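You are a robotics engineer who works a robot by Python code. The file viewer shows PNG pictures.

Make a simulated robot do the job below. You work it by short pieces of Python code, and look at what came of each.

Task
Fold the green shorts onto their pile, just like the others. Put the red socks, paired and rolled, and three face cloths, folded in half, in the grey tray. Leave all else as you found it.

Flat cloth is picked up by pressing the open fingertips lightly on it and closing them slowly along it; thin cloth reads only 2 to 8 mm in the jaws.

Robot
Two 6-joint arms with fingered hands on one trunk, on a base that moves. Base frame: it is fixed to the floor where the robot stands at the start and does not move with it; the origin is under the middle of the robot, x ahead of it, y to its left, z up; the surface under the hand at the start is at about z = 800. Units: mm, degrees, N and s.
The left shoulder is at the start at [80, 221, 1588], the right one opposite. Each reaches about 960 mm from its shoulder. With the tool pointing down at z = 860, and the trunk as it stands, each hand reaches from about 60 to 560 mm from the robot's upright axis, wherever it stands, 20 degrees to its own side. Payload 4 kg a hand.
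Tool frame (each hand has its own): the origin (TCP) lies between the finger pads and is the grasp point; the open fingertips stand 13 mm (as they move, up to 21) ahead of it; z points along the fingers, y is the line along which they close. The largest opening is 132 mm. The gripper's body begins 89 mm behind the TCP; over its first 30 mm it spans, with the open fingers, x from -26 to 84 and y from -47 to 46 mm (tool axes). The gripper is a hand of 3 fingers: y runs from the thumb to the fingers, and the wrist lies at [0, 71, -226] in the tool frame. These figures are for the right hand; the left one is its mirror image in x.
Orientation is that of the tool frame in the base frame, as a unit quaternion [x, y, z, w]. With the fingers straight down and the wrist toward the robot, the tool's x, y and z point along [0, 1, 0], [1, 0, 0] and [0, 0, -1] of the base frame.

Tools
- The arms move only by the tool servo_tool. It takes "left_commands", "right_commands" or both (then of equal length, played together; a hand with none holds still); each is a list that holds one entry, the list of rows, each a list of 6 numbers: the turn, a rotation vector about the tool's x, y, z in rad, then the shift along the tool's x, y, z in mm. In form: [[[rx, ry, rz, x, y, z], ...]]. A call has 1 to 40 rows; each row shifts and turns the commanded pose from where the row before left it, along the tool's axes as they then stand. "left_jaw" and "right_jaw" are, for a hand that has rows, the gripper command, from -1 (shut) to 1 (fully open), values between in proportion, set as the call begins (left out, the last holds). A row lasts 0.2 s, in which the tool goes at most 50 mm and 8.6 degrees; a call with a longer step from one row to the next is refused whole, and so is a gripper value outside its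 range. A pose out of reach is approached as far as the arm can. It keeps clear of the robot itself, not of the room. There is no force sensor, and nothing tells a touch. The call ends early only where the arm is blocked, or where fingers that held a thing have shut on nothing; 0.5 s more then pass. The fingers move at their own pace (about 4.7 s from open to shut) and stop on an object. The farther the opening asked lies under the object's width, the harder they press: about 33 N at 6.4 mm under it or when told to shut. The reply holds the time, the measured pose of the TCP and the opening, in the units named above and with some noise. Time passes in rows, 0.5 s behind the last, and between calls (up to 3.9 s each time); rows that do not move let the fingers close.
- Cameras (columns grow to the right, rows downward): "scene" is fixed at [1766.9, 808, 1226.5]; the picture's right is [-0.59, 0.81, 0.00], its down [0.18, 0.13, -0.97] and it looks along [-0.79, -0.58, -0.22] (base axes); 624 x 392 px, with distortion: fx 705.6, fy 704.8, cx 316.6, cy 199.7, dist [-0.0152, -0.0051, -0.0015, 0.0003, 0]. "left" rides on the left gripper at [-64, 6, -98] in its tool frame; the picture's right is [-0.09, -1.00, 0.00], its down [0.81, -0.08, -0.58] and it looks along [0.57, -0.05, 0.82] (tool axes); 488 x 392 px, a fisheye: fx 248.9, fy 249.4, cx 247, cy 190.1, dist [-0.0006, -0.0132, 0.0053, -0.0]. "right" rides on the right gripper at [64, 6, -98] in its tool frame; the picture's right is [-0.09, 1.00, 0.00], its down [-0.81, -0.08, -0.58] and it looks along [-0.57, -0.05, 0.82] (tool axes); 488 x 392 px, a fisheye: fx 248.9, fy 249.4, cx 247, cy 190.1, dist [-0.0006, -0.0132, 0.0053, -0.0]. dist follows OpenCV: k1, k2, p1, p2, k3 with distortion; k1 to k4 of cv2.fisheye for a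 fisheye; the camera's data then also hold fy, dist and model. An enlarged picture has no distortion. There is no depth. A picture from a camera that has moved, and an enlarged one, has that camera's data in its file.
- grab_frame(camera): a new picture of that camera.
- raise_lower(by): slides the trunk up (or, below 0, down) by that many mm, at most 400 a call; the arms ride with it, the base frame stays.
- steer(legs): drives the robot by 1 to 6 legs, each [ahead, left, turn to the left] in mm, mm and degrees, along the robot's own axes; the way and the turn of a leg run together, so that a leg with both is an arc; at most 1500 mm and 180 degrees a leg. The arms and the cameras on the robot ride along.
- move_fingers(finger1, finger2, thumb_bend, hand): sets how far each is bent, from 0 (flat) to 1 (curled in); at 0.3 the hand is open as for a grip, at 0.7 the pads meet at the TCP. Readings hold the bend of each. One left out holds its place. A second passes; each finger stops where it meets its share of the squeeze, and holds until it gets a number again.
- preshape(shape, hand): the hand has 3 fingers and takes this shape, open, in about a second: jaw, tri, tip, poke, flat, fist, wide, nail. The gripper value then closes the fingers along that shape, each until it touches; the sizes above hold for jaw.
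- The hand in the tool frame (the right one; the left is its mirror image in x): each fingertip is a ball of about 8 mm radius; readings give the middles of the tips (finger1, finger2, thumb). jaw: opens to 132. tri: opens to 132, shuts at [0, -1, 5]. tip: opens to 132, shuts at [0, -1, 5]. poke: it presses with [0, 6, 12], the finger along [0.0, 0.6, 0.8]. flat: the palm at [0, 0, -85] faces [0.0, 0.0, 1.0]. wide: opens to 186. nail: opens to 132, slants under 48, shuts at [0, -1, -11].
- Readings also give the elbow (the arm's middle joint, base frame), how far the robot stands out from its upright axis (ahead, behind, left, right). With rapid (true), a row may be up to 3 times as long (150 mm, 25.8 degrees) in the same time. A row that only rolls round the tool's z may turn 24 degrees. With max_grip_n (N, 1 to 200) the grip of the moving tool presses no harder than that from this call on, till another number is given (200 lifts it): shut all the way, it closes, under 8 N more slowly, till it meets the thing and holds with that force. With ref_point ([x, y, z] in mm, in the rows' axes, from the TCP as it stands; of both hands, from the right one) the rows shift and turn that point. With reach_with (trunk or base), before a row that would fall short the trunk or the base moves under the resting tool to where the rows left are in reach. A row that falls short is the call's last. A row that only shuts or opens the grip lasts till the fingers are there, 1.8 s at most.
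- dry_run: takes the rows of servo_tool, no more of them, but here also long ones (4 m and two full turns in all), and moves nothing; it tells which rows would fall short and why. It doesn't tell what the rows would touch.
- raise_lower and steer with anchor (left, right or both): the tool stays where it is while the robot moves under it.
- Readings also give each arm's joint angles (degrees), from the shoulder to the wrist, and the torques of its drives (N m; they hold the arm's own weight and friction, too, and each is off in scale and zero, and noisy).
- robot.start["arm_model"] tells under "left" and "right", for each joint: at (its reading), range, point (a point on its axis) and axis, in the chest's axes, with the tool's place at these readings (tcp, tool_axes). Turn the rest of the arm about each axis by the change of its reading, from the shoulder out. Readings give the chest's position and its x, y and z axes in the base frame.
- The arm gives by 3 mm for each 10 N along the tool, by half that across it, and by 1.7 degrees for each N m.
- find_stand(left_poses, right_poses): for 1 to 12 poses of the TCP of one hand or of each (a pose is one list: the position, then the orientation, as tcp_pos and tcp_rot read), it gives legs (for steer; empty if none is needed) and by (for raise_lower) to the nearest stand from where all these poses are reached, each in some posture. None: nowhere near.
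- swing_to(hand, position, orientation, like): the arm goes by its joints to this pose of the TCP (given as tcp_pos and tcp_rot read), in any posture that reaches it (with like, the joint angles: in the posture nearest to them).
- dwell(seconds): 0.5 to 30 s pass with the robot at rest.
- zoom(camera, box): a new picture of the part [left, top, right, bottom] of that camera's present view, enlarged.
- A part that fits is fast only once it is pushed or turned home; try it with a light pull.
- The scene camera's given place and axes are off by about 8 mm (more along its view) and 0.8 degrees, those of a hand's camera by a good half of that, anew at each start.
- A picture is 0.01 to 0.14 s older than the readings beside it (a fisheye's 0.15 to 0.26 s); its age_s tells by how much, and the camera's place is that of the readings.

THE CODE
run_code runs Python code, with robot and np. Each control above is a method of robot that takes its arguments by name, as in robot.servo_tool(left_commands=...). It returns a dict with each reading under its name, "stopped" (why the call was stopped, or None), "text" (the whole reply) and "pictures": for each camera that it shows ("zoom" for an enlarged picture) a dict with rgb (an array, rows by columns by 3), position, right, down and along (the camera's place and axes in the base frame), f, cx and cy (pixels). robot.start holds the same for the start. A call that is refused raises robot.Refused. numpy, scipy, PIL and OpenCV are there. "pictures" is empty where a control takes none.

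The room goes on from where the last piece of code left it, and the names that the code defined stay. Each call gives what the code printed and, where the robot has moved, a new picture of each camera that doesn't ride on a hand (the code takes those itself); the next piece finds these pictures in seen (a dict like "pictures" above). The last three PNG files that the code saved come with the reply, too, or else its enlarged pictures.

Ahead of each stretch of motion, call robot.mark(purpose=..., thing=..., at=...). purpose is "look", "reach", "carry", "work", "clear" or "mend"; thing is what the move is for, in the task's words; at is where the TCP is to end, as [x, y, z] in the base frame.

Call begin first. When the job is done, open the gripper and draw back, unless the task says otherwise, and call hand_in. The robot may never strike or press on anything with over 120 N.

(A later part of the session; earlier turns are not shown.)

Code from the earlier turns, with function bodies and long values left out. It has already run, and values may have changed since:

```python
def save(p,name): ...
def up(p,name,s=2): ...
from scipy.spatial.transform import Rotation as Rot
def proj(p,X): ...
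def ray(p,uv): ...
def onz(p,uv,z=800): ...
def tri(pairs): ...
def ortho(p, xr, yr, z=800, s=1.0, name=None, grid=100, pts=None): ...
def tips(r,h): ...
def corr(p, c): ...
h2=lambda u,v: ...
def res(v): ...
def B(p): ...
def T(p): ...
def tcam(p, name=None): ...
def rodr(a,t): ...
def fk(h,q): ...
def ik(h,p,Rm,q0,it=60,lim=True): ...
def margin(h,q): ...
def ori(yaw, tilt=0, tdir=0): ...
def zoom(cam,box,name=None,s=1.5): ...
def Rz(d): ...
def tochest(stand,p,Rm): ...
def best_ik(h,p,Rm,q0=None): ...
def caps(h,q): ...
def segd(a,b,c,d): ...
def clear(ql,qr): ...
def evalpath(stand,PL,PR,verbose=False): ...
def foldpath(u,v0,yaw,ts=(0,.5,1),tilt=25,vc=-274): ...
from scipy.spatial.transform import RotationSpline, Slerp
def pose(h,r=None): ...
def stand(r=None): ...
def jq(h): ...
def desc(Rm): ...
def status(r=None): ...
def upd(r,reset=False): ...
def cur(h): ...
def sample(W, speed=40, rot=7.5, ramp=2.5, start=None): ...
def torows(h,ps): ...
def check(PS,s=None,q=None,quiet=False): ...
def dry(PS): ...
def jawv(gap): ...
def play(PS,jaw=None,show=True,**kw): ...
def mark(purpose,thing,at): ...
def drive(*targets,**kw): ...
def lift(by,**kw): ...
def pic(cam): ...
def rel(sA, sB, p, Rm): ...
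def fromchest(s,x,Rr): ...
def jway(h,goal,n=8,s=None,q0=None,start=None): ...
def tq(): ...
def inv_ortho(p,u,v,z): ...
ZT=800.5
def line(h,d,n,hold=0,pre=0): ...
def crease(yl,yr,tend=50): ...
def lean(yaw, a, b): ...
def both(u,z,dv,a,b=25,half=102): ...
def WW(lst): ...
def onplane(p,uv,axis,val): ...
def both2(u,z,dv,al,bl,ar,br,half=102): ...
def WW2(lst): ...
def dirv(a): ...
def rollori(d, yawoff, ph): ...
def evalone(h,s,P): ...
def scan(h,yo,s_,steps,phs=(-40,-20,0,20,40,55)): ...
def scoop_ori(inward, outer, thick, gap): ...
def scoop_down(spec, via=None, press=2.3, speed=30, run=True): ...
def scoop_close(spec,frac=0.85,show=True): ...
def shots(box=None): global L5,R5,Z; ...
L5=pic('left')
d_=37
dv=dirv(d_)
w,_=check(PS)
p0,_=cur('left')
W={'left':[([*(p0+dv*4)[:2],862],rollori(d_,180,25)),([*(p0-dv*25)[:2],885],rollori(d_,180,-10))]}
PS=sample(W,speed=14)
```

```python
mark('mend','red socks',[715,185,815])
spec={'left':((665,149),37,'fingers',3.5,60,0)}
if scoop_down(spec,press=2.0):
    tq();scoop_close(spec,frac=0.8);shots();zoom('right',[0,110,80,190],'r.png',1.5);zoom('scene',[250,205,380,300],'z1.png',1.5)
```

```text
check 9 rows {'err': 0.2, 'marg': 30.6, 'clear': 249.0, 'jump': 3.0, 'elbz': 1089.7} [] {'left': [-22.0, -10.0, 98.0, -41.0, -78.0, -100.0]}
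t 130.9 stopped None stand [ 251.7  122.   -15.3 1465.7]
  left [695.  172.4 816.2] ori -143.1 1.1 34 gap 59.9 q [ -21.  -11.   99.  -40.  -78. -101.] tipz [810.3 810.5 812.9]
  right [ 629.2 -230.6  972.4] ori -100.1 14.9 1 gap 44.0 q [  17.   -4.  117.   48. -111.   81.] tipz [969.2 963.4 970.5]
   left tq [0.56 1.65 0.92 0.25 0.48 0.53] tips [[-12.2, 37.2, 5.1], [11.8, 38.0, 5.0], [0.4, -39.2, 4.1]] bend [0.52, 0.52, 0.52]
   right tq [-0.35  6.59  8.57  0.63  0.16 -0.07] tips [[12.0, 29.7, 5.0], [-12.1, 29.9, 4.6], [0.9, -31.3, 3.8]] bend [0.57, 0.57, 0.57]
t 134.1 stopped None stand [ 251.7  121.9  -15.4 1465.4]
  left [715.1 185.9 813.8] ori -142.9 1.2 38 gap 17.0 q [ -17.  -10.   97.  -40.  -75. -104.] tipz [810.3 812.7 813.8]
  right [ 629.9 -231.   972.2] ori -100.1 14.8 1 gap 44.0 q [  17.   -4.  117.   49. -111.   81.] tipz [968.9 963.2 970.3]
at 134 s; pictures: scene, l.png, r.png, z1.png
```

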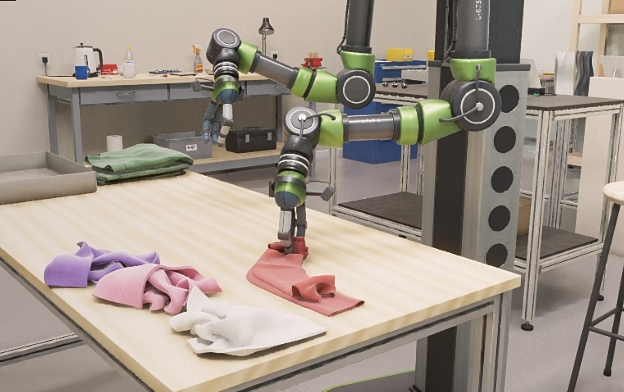

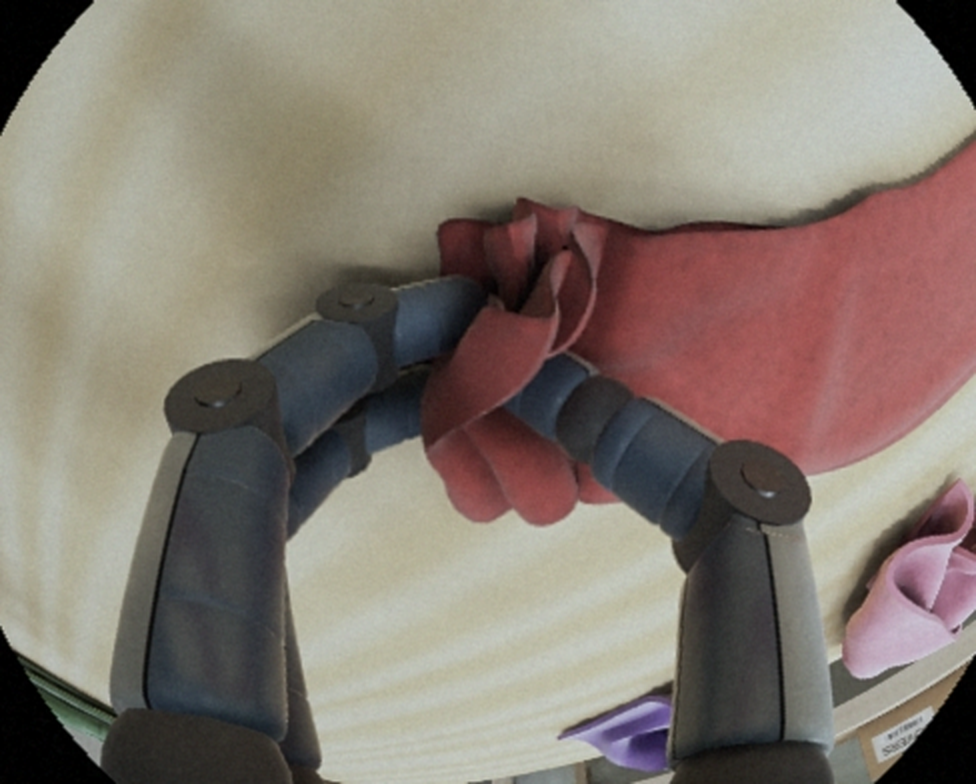

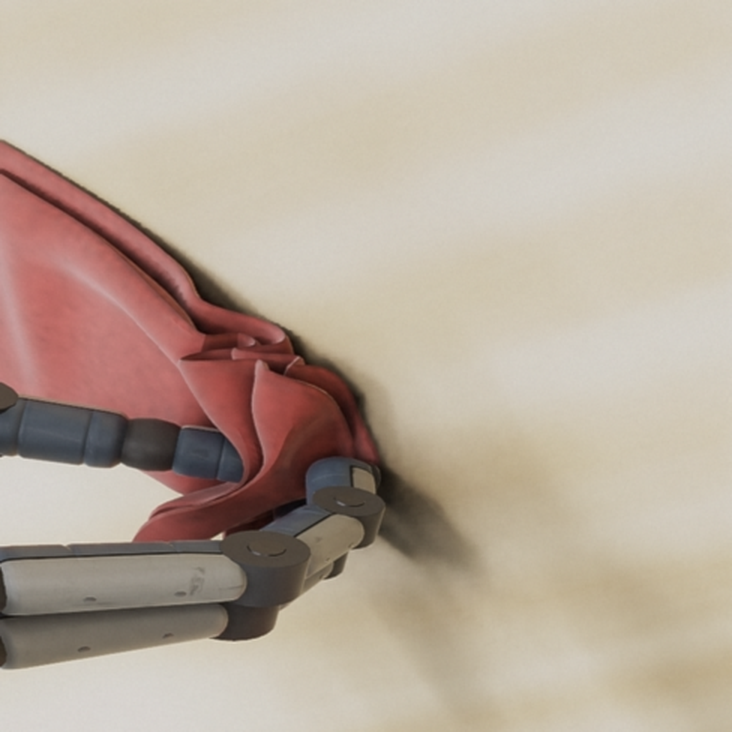

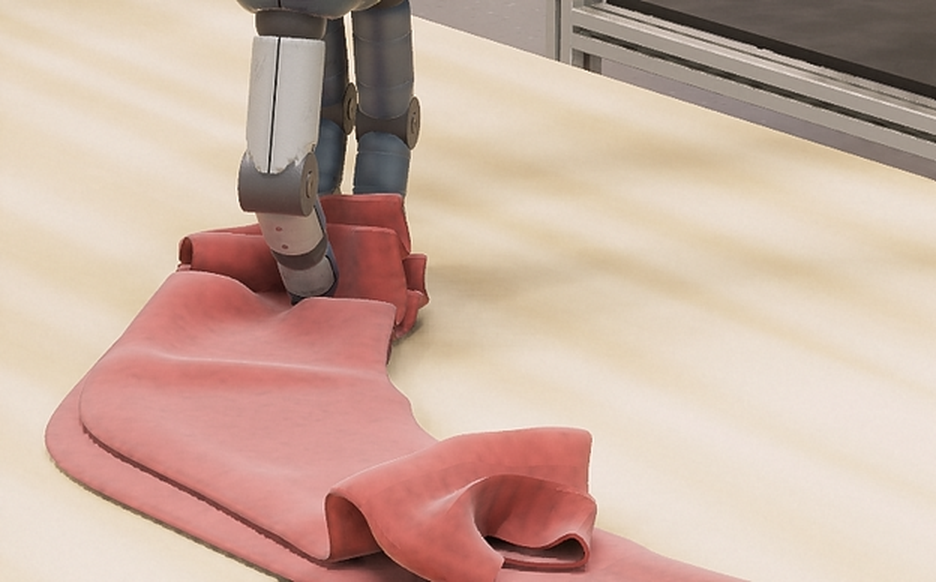

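```python
mark('work','red socks',[780,235,840])
p0,_=cur('left')
W={'left':[([*(p0+dv*3)[:2],842],rollori(d_,180,10)),([*(p0+dv*35)[:2],866],rollori(d_,180,32)),([*(p0+dv*82)[:2],842],rollori(d_,180,54))]}
PS=sample(W,speed=14,rot=7.5);w,_=check(PS)
if w['err']<3:
    play(PS);shots();zoom('right',[0,90,80,170],'r.png',1.5);zoom('scene',[240,205,370,300],'z1.png',1.5)
```

```text
check 12 rows {'err': 0.2, 'marg': 21.8, 'clear': 276.6, 'jump': 8.9, 'elbz': 1088.7} [] {'left': [16.0, 22.0, 57.0, 8.0, -91.0, -144.0]}
t 137.0 stopped None stand [ 251.7  121.9  -15.3 1465.4]
  left [780.7 236.5 839.6] ori -143.2 54.1 -143 gap 11.5 q [  17.   22.   58.    8.  -91. -145.] tipz [847.1 852.1 838.3]
  right [ 630.3 -230.2  972.3] ori -100.1 14.8 1 gap 44.0 q [  18.   -4.  117.   49. -111.   81.] tipz [969.  963.4 970.4]
at 137 s; pictures: scene, l.png, r.png, z1.png
```

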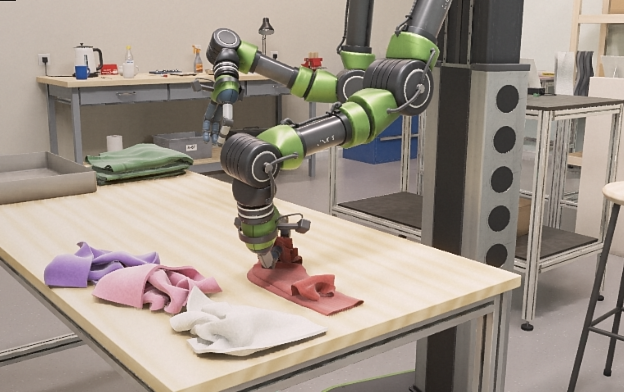

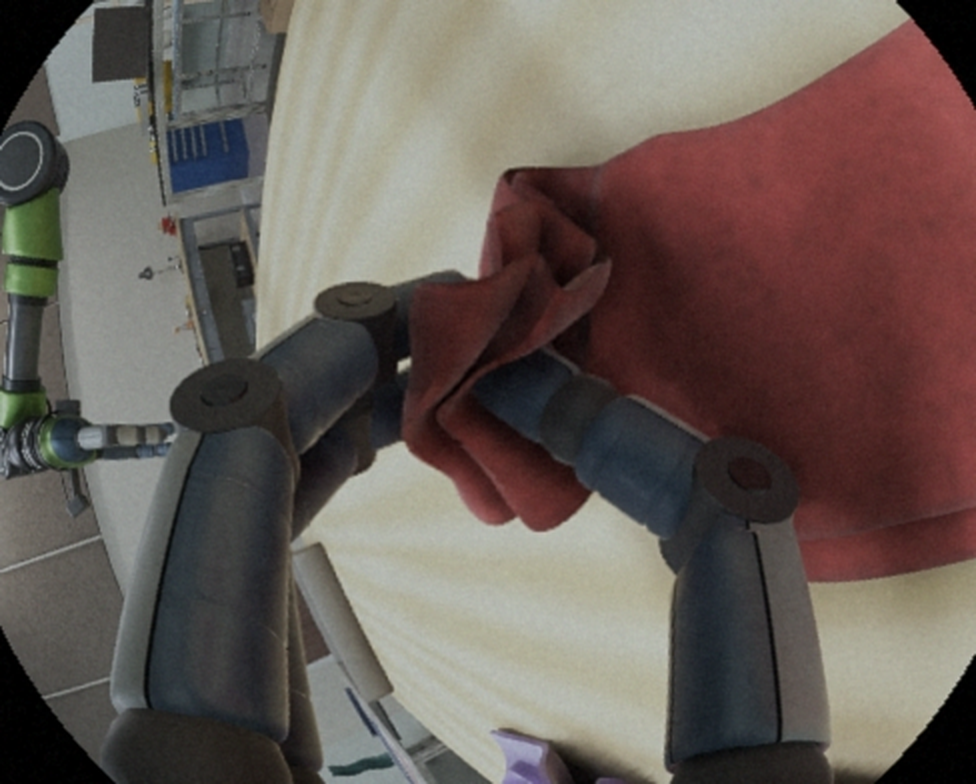

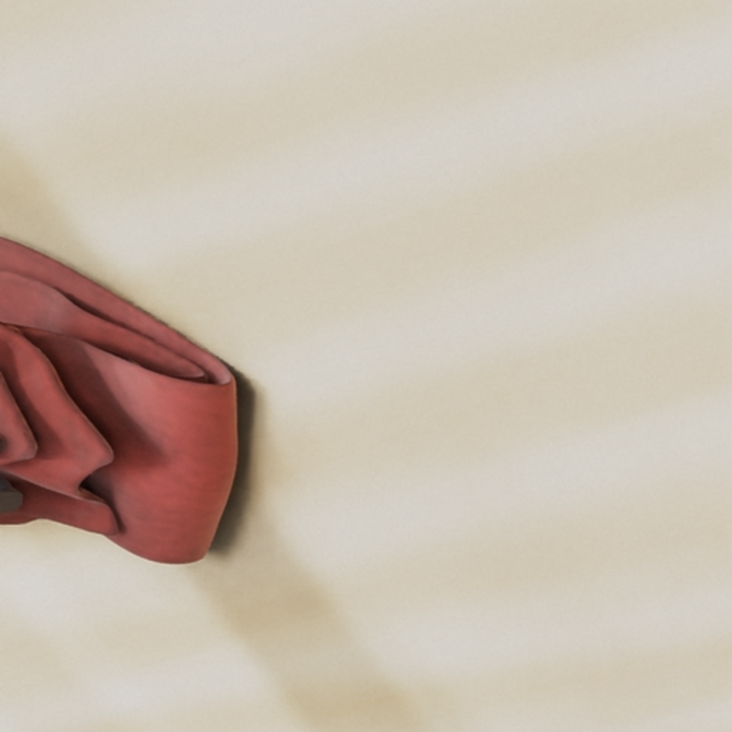

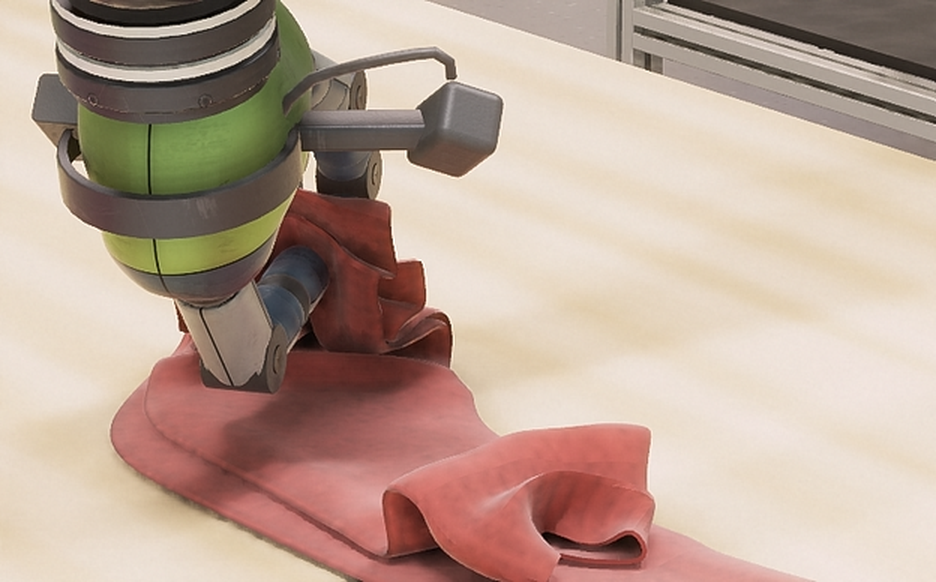

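```python
p0,_=cur('left')
W={'left':[([*(p0+dv*6)[:2],845],rollori(d_,180,45)),([*(p0+dv*42)[:2],843],rollori(d_,180,25))]}
PS=sample(W,speed=6,rot=4,ramp=1);play(PS,jaw={'left':32},show=False)
p0,_=cur('left')
W={'left':[([*(p0+dv*2)[:2],870],rollori(d_,180,15)),([*(p0-dv*45)[:2],895],rollori(d_,180,-8))]}
PS=sample(W,speed=16);check(PS);play(PS,jaw={'left':76})
shots();zoom('right',[0,80,80,160],'r.png',1.5);zoom('scene',[240,205,370,300],'z1.png',1.5);
```

```text
check 8 rows {'err': 0.2, 'marg': 34.4, 'clear': 310.6, 'jump': 6.4, 'elbz': 1088.7} [] {'left': [-9.0, -6.0, 106.0, -42.0, -76.0, -117.0]}
t 141.5 stopped None stand [ 251.7  121.9  -15.3 1465.4]
  left [778.5 234.9 892.7] ori -142.9 8.0 36 gap 75.5 q [  -8.   -7.  106.  -42.  -76. -117.] tipz [882.5 881.9 896.4]
  right [ 630.4 -230.6  972.2] ori -100.1 14.8 1 gap 44.0 q [  17.   -4.  117.   49. -111.   81.] tipz [968.9 963.3 970.3]
at 141 s; pictures: scene, l.png, r.png, z1.png
```

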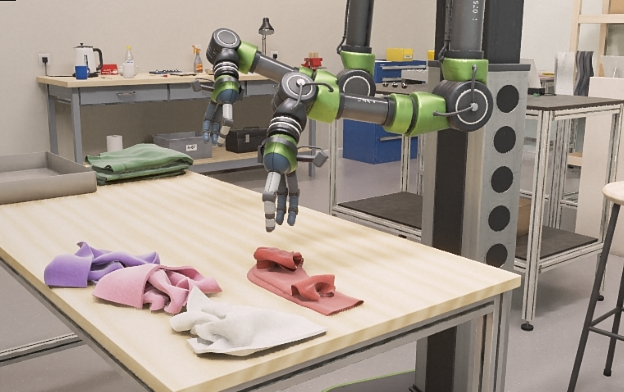

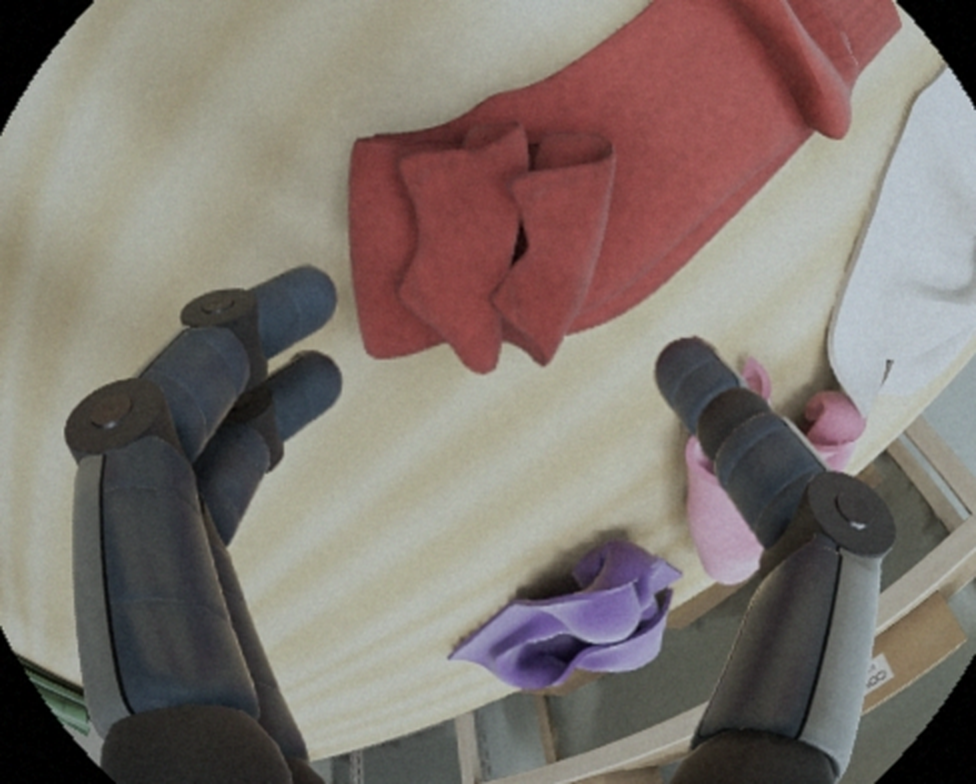

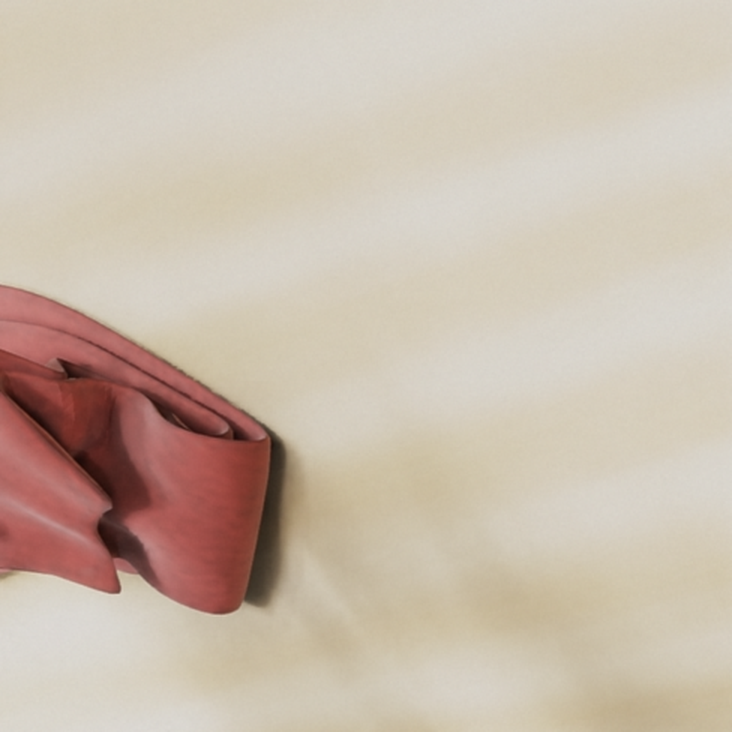

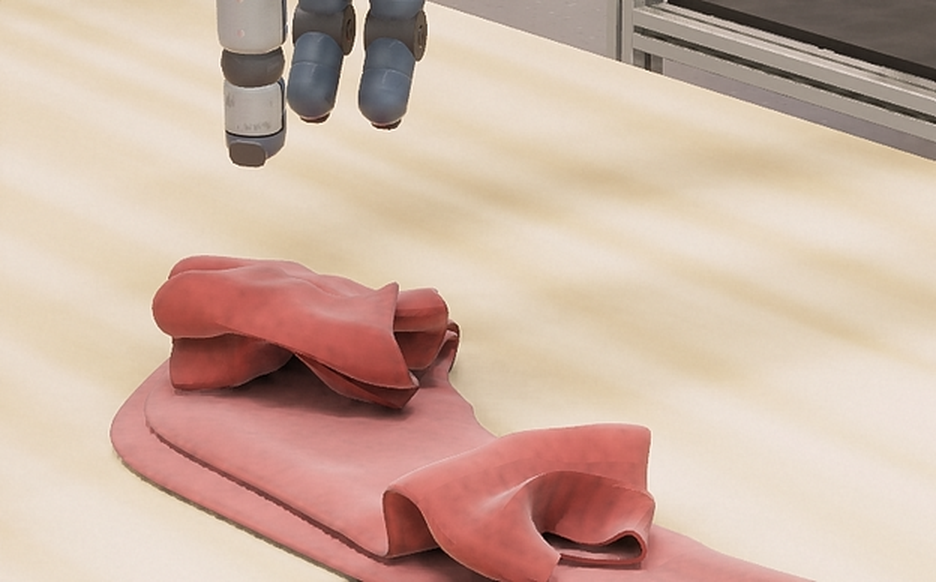

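```python
ZR=tcam(zoom('right',[0,80,80,160]),'right');Z=tcam(zoom('scene',[240,205,370,300]),'scene')
h15=lambda u,v:((u+.5)/1.5-.5,(v+.5)/1.5-.5)
TOE=np.array([655,143,0]);lat=dirv(d_+90)
def sl(p): p=np.asarray(p,float); return np.round([(p-TOE)@dv,(p-TOE)@lat,p[2]])
for n,a,b in (('tip near',(402,160),(113,505)),('tip far',(400,290),(120,590)),('rear near',(355,142),(268,440)),('rear far',(372,355),(235,610))):
    X,e=tri([(L5,h2(*a)),(ZR,h15(*b))]);print(n,X,sl(X),e)
for n,a,b in (('front near',(613,150),(417,385)),('front far',(545,362),(155,305)),('toe2 near',(515,183),(397,285))):
    X,e=tri([(L5,h2(*a)),(Z,h15(*b))]);print(n,X,sl(X),e)
print([sl(p) for p in onz(L5,[h2(417,235),h2(522,235),h2(527,130),h2(495,365)],835)])
zoom('left',[160,50,330,200],'z1.png',2);
```

```text
tip near [757.8 242.7 821.1] [142.  18. 821.] [15.9, 15.9]
tip far [750.6 220.4 849.9] [123.   4. 850.] [12.3, 12.3]
rear near [758.7 225.3 781.3] [132.   3. 781.] [34.0, 34.0]
rear far [745.9 195.4 845.1] [104. -13. 845.] [24.4, 24.4]
front near [787.4 298.  824.5] [199.  44. 824.] [5.1, 5.1]
front far [824.2 224.9 836.6] [184. -36. 837.] [1.9, 1.9]
toe2 near [767.8 266.1 842.2] [164.  30. 842.] [2.6, 2.6]
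[array([137.,   8., 835.]), array([171.,   9., 835.]), array([168.,  43., 835.]), array([167., -41., 835.])]
at 141 s; pictures: z1.png
```

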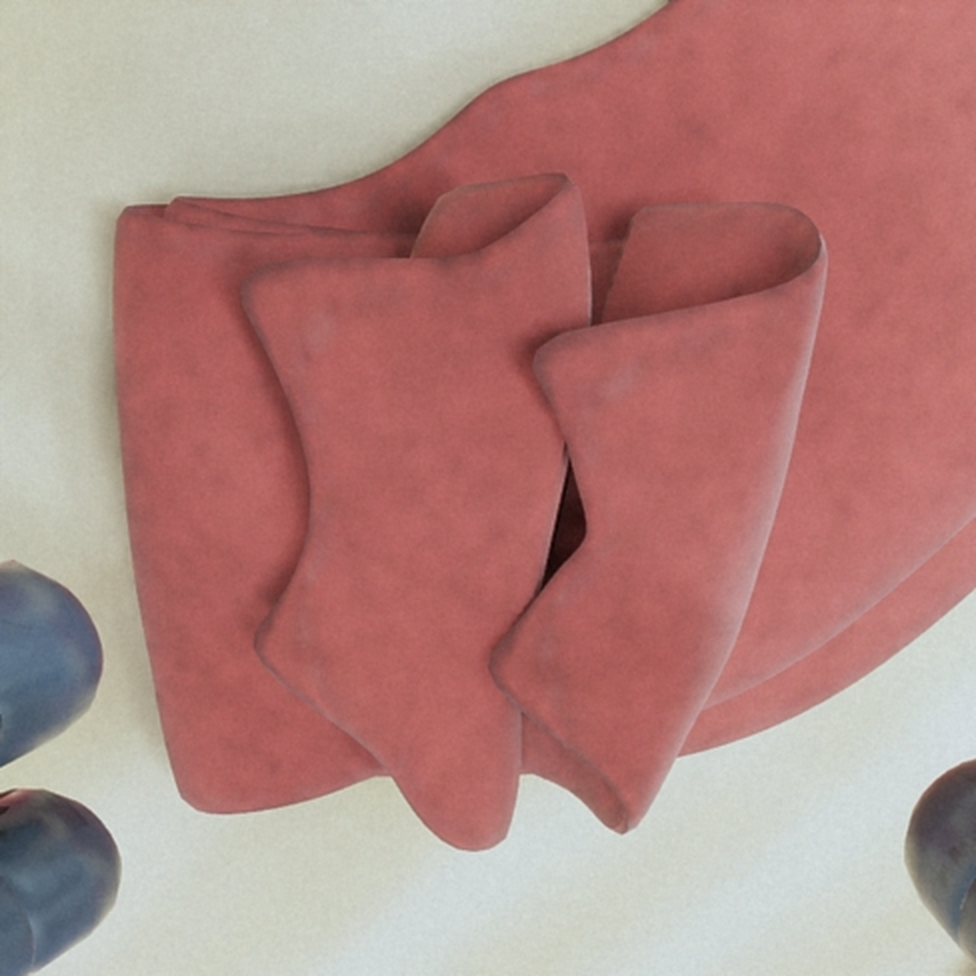

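```python
def S(s,l,z,d=None,o=None):
    d=d_ if d is None else d; o=TOE if o is None else np.array([o[0],o[1],0.]); return o+dirv(d)*s+dirv(d+90)*l+[0,0,z]
def attip(P,O,gap,which='f'):
    t=np.array([0,gap/2+8,5.]) if which=='f' else np.array([0,-gap/2-8.5,4.]); return (np.asarray(P,float)-O@t,O)
mark('work','red socks',S(250,5,830))
O=rollori(d_,180,-32)
W={'left':[attip(S(s,5,z),O,30) for s,z in ((112,858),(119,830),(150,837),(185,839),(215,830),(243,823))]+[attip(S(235,5,858),rollori(d_,180,-20),30),(S(175,5,895),rollori(d_,180,-4))]}
PS=sample(W,speed=13);w,_=check(PS)
if w['err']<3:
    play(PS,jaw={'left':30})
    shots();zoom('right',[0,80,80,160],'r.png',1.5);zoom('scene',[240,205,370,300],'z1.png',1.5);
```

```text
check 27 rows {'err': 0.3, 'marg': 37.8, 'clear': 249.6, 'jump': 9.5, 'elbz': 1088.7} [] {'left': [-4.0, -4.0, 105.0, -36.0, -76.0, -123.0]}
t 147.4 stopped None stand [ 251.7  121.9  -15.4 1465.4]
  left [792.1 252.9 892.3] ori -143.0 3.9 36 gap 30.3 q [  -3.   -5.  105.  -36.  -75. -123.] tipz [885.8 886.2 889.3]
  right [ 630.4 -230.6  972.2] ori -100.1 14.8 1 gap 44.0 q [  17.   -4.  117.   49. -111.   81.] tipz [968.9 963.3 970.3]
at 147 s; pictures: scene, l.png, r.png, z1.png
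```

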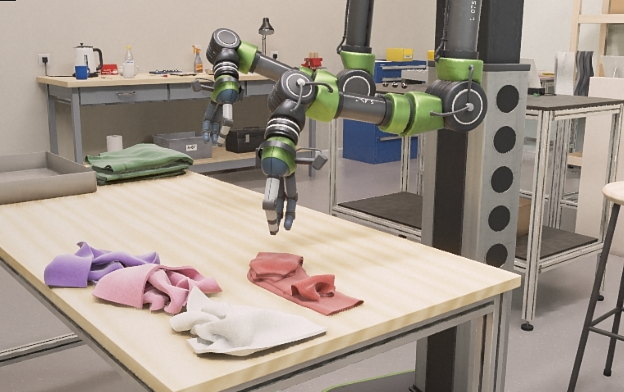

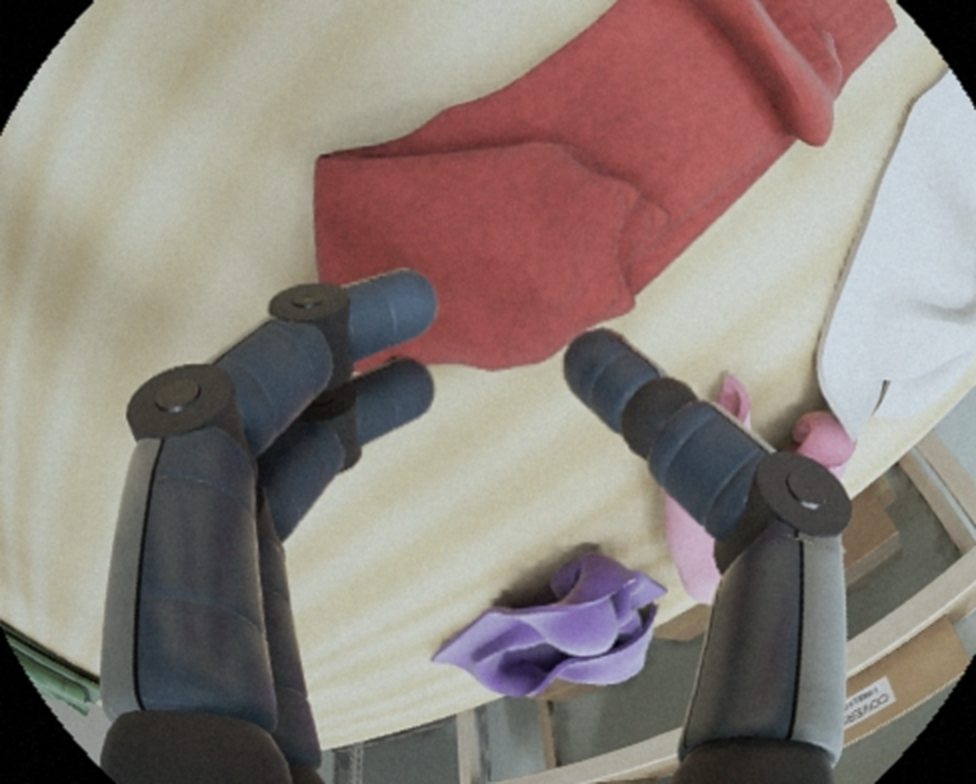

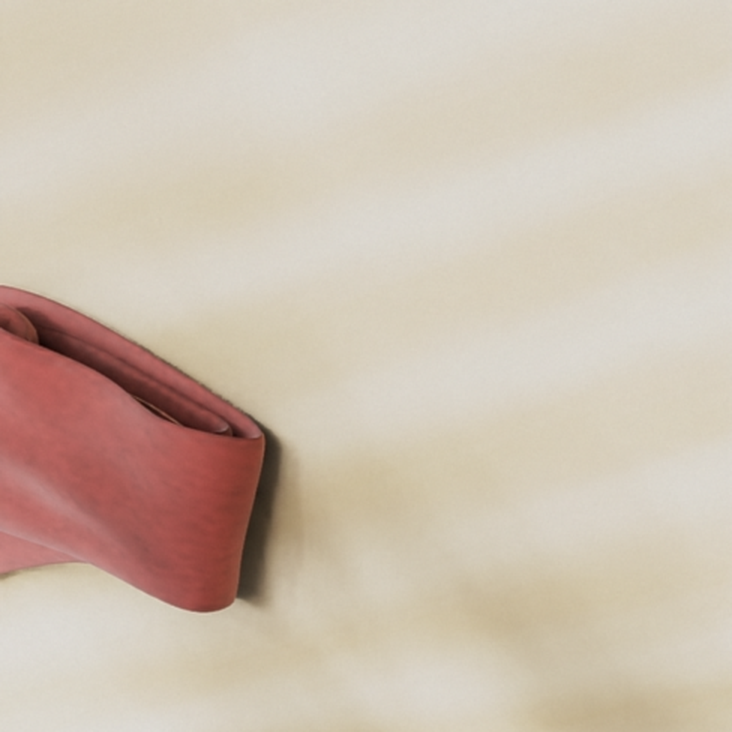

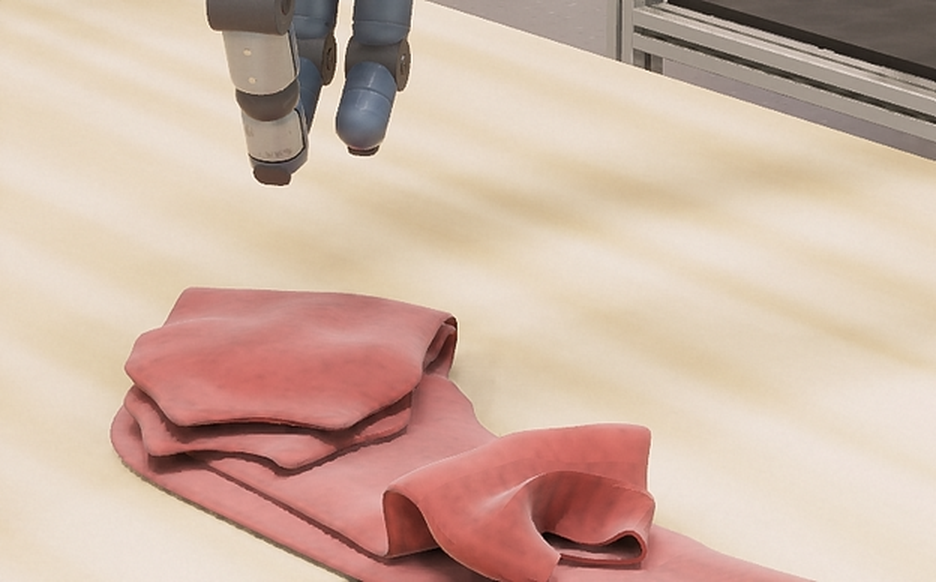

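```python
def orthoS(p,z,sr=(60,330),lr=(-90,130),name='a.png',sc=3.5,d=None,o=None):
    d=d_ if d is None else d; o=TOE if o is None else np.array([o[0],o[1],0.])
    q=dict(p); M=Rz(d)
    q['position']=M.T@(p['position']-o)
    for k in('right','down','along'): q[k]=M.T@p[k]
    return ortho(q,sr,lr,z=z,s=sc,name=name,grid=25)
orthoS(L5,818);
```

```text
at 147 s; pictures: a.png
```

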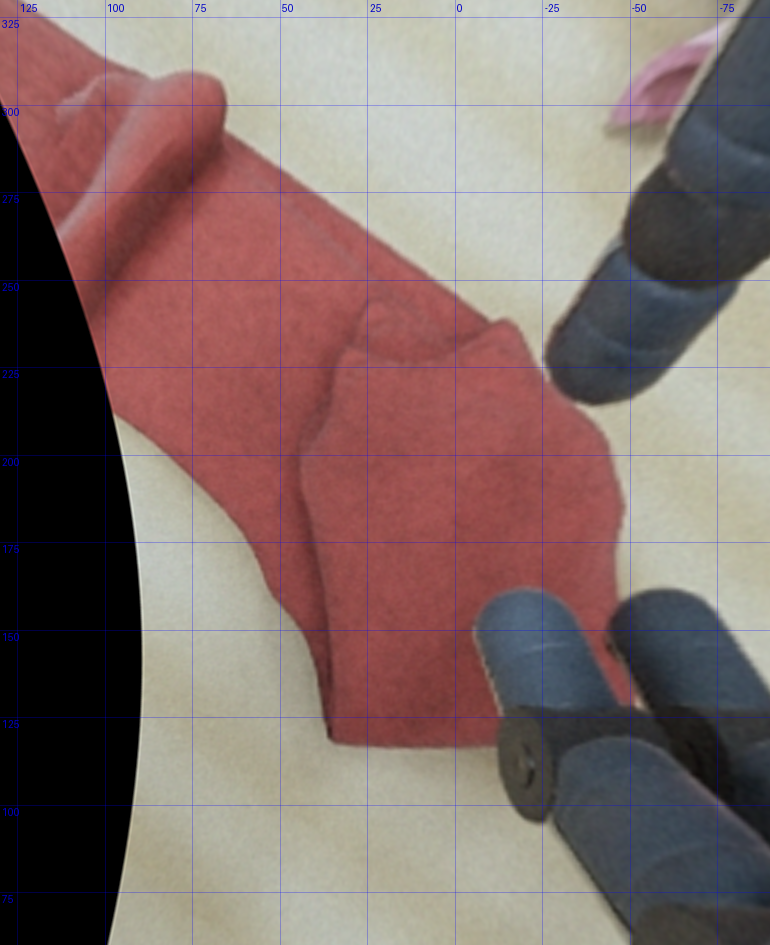

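```python
def straddle(sf,zf,sth,zth,lat_=0,d=None,o=None):
    d=d_ if d is None else d
    span=np.hypot(sth-sf,zth-zf); gap=span-16.5; ph=-np.degrees(np.arctan2(zth-zf-1,sth-sf)); O=rollori(d,180,ph)
    return attip(S(sf,lat_,zf,d,o),O,gap),gap
mark('work','red socks',S(125,2,818))
(p,O),g=straddle(104,811,216,818.5,2);print(p,g,desc(O))
PS=sample({'left':[(p+[0,0,45],O),(p+[0,0,12],O)]},speed=7)
PS['left']+=[(p+[0,0,6],O),(p,O)]
w,_=check(PS)
play(PS,jaw={'left':g});tq()
(p2,O2),g2=straddle(104,811,168,817.5,2)
n=int(round((g-g2)/5.6));sl_=Slerp([0,1],Rot.from_matrix([O,O2]))
play({'left':[(p+(p2-p)*t,sl_(t).as_matrix()) for t in np.linspace(0,1,n+1)[1:]]},jaw={'left':g2});tq()
shots();zoom('right',[0,80,80,160],'r.png',1.5);zoom('scene',[240,205,370,300],'z1.png',1.5);
```

```text
[781.17223713 240.58187162 819.22892332] 95.75083518620251 (np.float64(-143.0), np.float64(3.3), 37)
check 15 rows {'err': 0.1, 'marg': 39.5, 'clear': 317.7, 'jump': 1.1, 'elbz': 1088.7} [] {'left': [-5.0, -4.0, 93.0, -39.0, -67.0, -113.0]}
t 150.8 stopped None stand [ 251.7  121.9  -15.4 1465.4]
  left [781.5 241.4 817.9] ori -143.0 3.5 35 gap 95.8 q [  -5.   -5.   93.  -39.  -66. -114.] tipz [809.1 809.7 817.1]
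  right [ 630.2 -230.7  972.2] ori -100.1 14.8 1 gap 44.0 q [  17.   -4.  117.   49. -111.   81.] tipz [968.9 963.3 970.3]
   left tq [ 0.22  4.82  4.6  -0.51  0.13  0.37] tips [[-12.3, 56.1, 5.3], [12.3, 56.1, 4.8], [-0.1, -56.7, 4.3]] bend [0.41, 0.41, 0.41]
   right tq [-0.09  6.    8.74  0.67  0.14 -0.04] tips [[12.0, 29.7, 5.0], [-12.1, 29.9, 4.6], [0.9, -31.3, 3.8]] bend [0.57, 0.57, 0.57]
t 153.1 stopped None stand [ 251.7  121.9  -15.3 1465.4]
  left [762.2 226.5 818. ] ori -142.9 4.8 40 gap 22.2 q [  -9.   -7.   95.  -42.  -69. -109.] tipz [809.6 811.3 816.7]
  right [ 630.1 -230.7  972.2] ori -100.1 14.8 1 gap 44.0 q [  17.   -4.  117.   49. -111.   81.] tipz [968.9 963.3 970.3]
   left tq [-0.28  3.93  4.05 -0.22  0.05  0.41] tips [[-12.3, 18.1, 6.9], [11.7, 17.0, 5.2], [0.4, -18.6, 2.9]] bend [0.64, 0.65, 0.63]
   right tq [ 0.    6.54  8.76  0.67  0.13 -0.03] tips [[12.0, 29.7, 5.0], [-12.1, 29.9, 4.6], [0.9, -31.3, 3.8]] bend [0.57, 0.57, 0.57]
at 153 s; pictures: scene, l.png, r.png, z1.png
```

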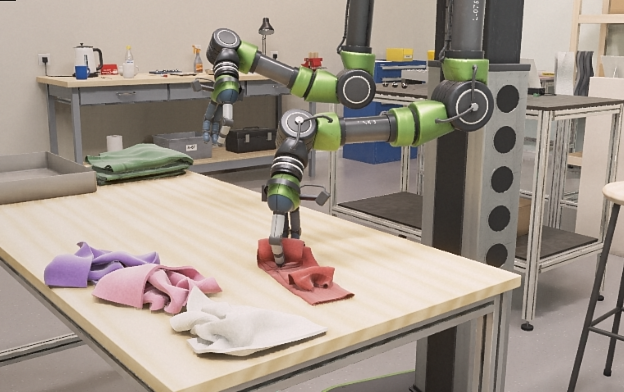

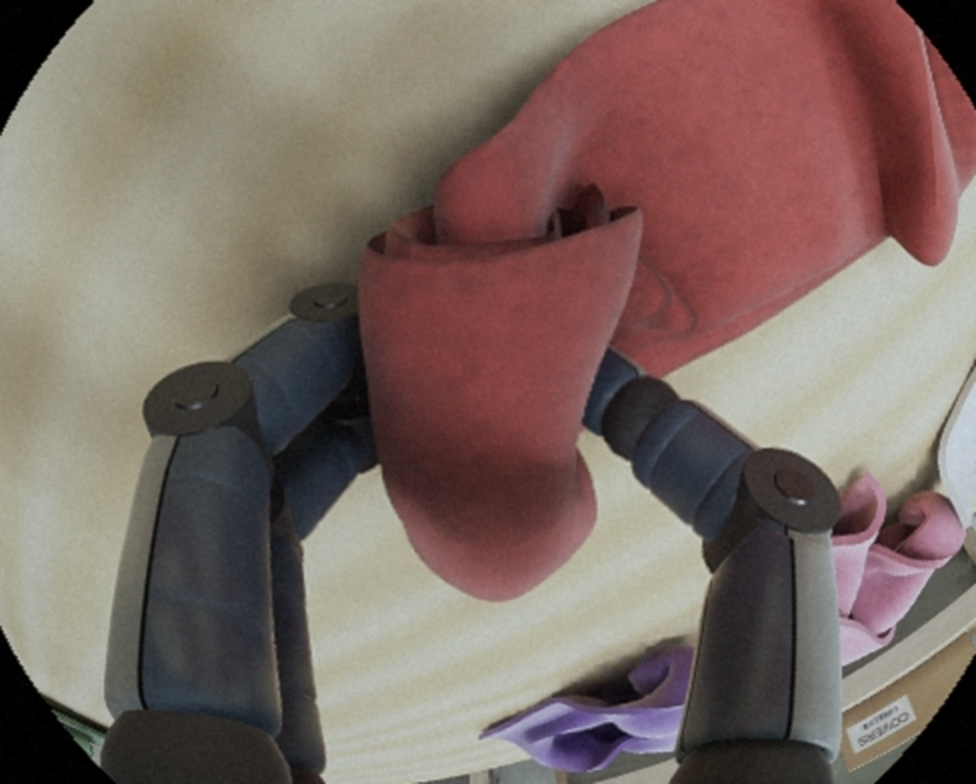

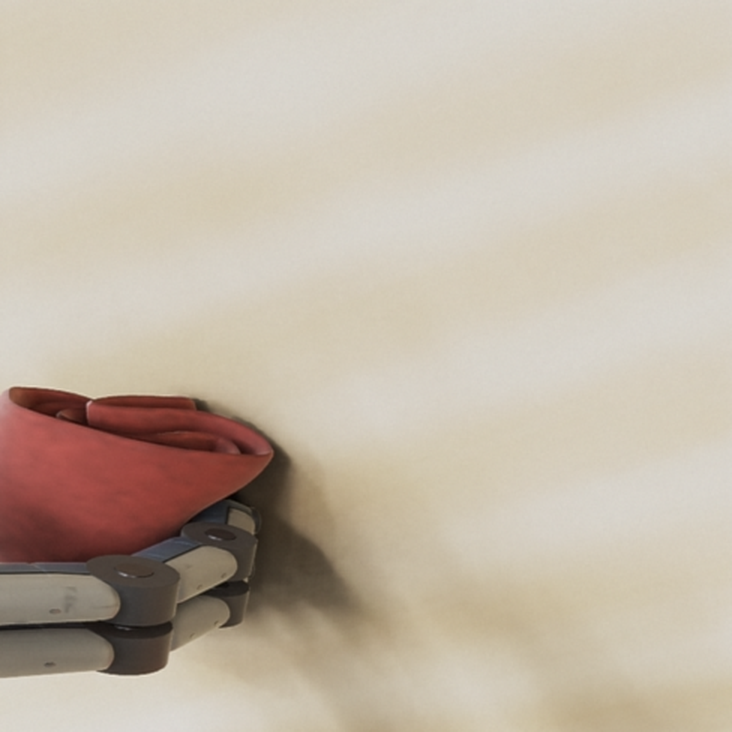

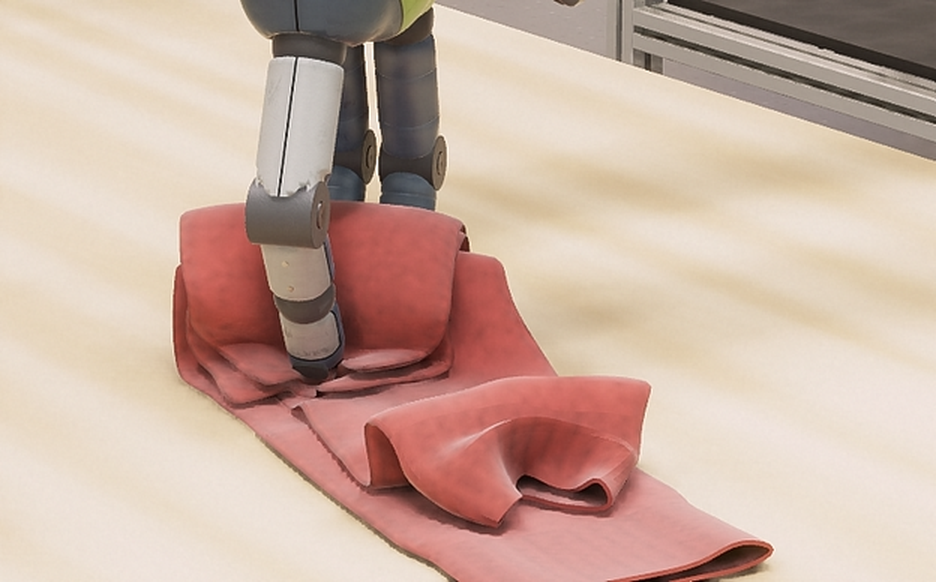

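```python
Z=tcam(zoom('scene',[240,205,370,310]),'scene');save(Z,'z1.png')
ortho(Z,(680,920),(150,520),z=805,s=2.6,name='a.png',grid=25)
ortho(L5,(680,920),(150,520),z=807,s=2.6,name='b.png',grid=25);
```

```text
at 153 s; pictures: z1.png, a.png, b.png
```

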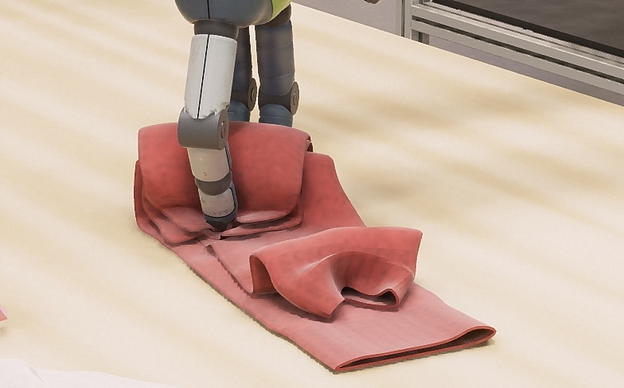

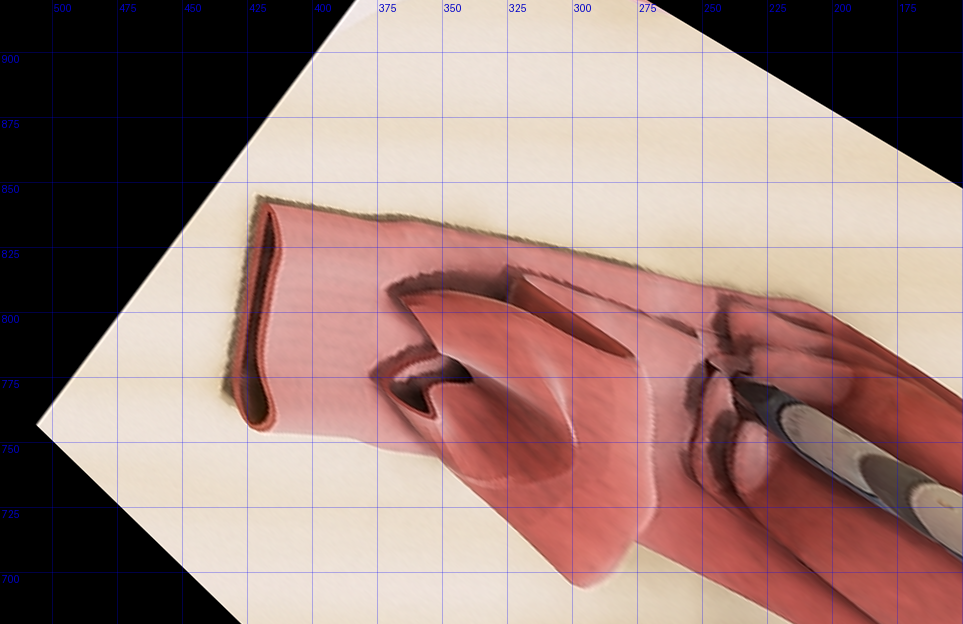

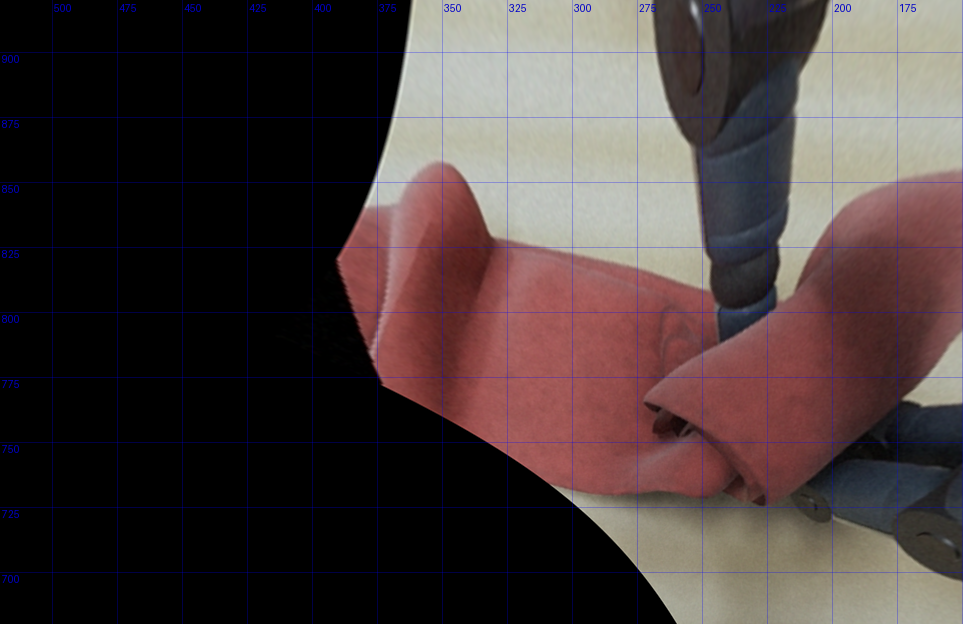

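```python
mark('work','red socks',[772,272,838])
p0,O0=cur('left')
W={'left':[([762,232,832],rollori(48,180,8)),([766,250,844],rollori(64,180,34)),([772,274,839],rollori(77,180,60))]}
PS=sample(W,speed=12,rot=7);PS['left']=[(p0,O0)]*2+PS['left'];w,_=check(PS)
if w['err']<3:
    play(PS,jaw={'left':0},max_grip_n=14)
    shots();zoom('right',[0,80,80,160],'r.png',1.5);zoom('scene',[240,205,370,310],'z1.png',1.5);
```

```text
check 16 rows {'err': 0.2, 'marg': 24.1, 'clear': 310.9, 'jump': 5.4, 'elbz': 1088.7} [] {'left': [31.0, 10.0, 71.0, 17.0, -91.0, -120.0]}
t 157.3 stopped None stand [ 251.7  121.9  -15.4 1465.4]
  left [771.9 274.8 836.8] ori -103.1 59.9 -103 gap 13.7 q [  32.   10.   71.   17.  -91. -120.] tipz [845.5 845.7 825.3]
  right [ 630.2 -230.2  972.3] ori -100.1 14.8 1 gap 44.0 q [  18.   -4.  117.   49. -111.   81.] tipz [969.  963.4 970.4]
at 157 s; pictures: scene, l.png, r.png, z1.png
```

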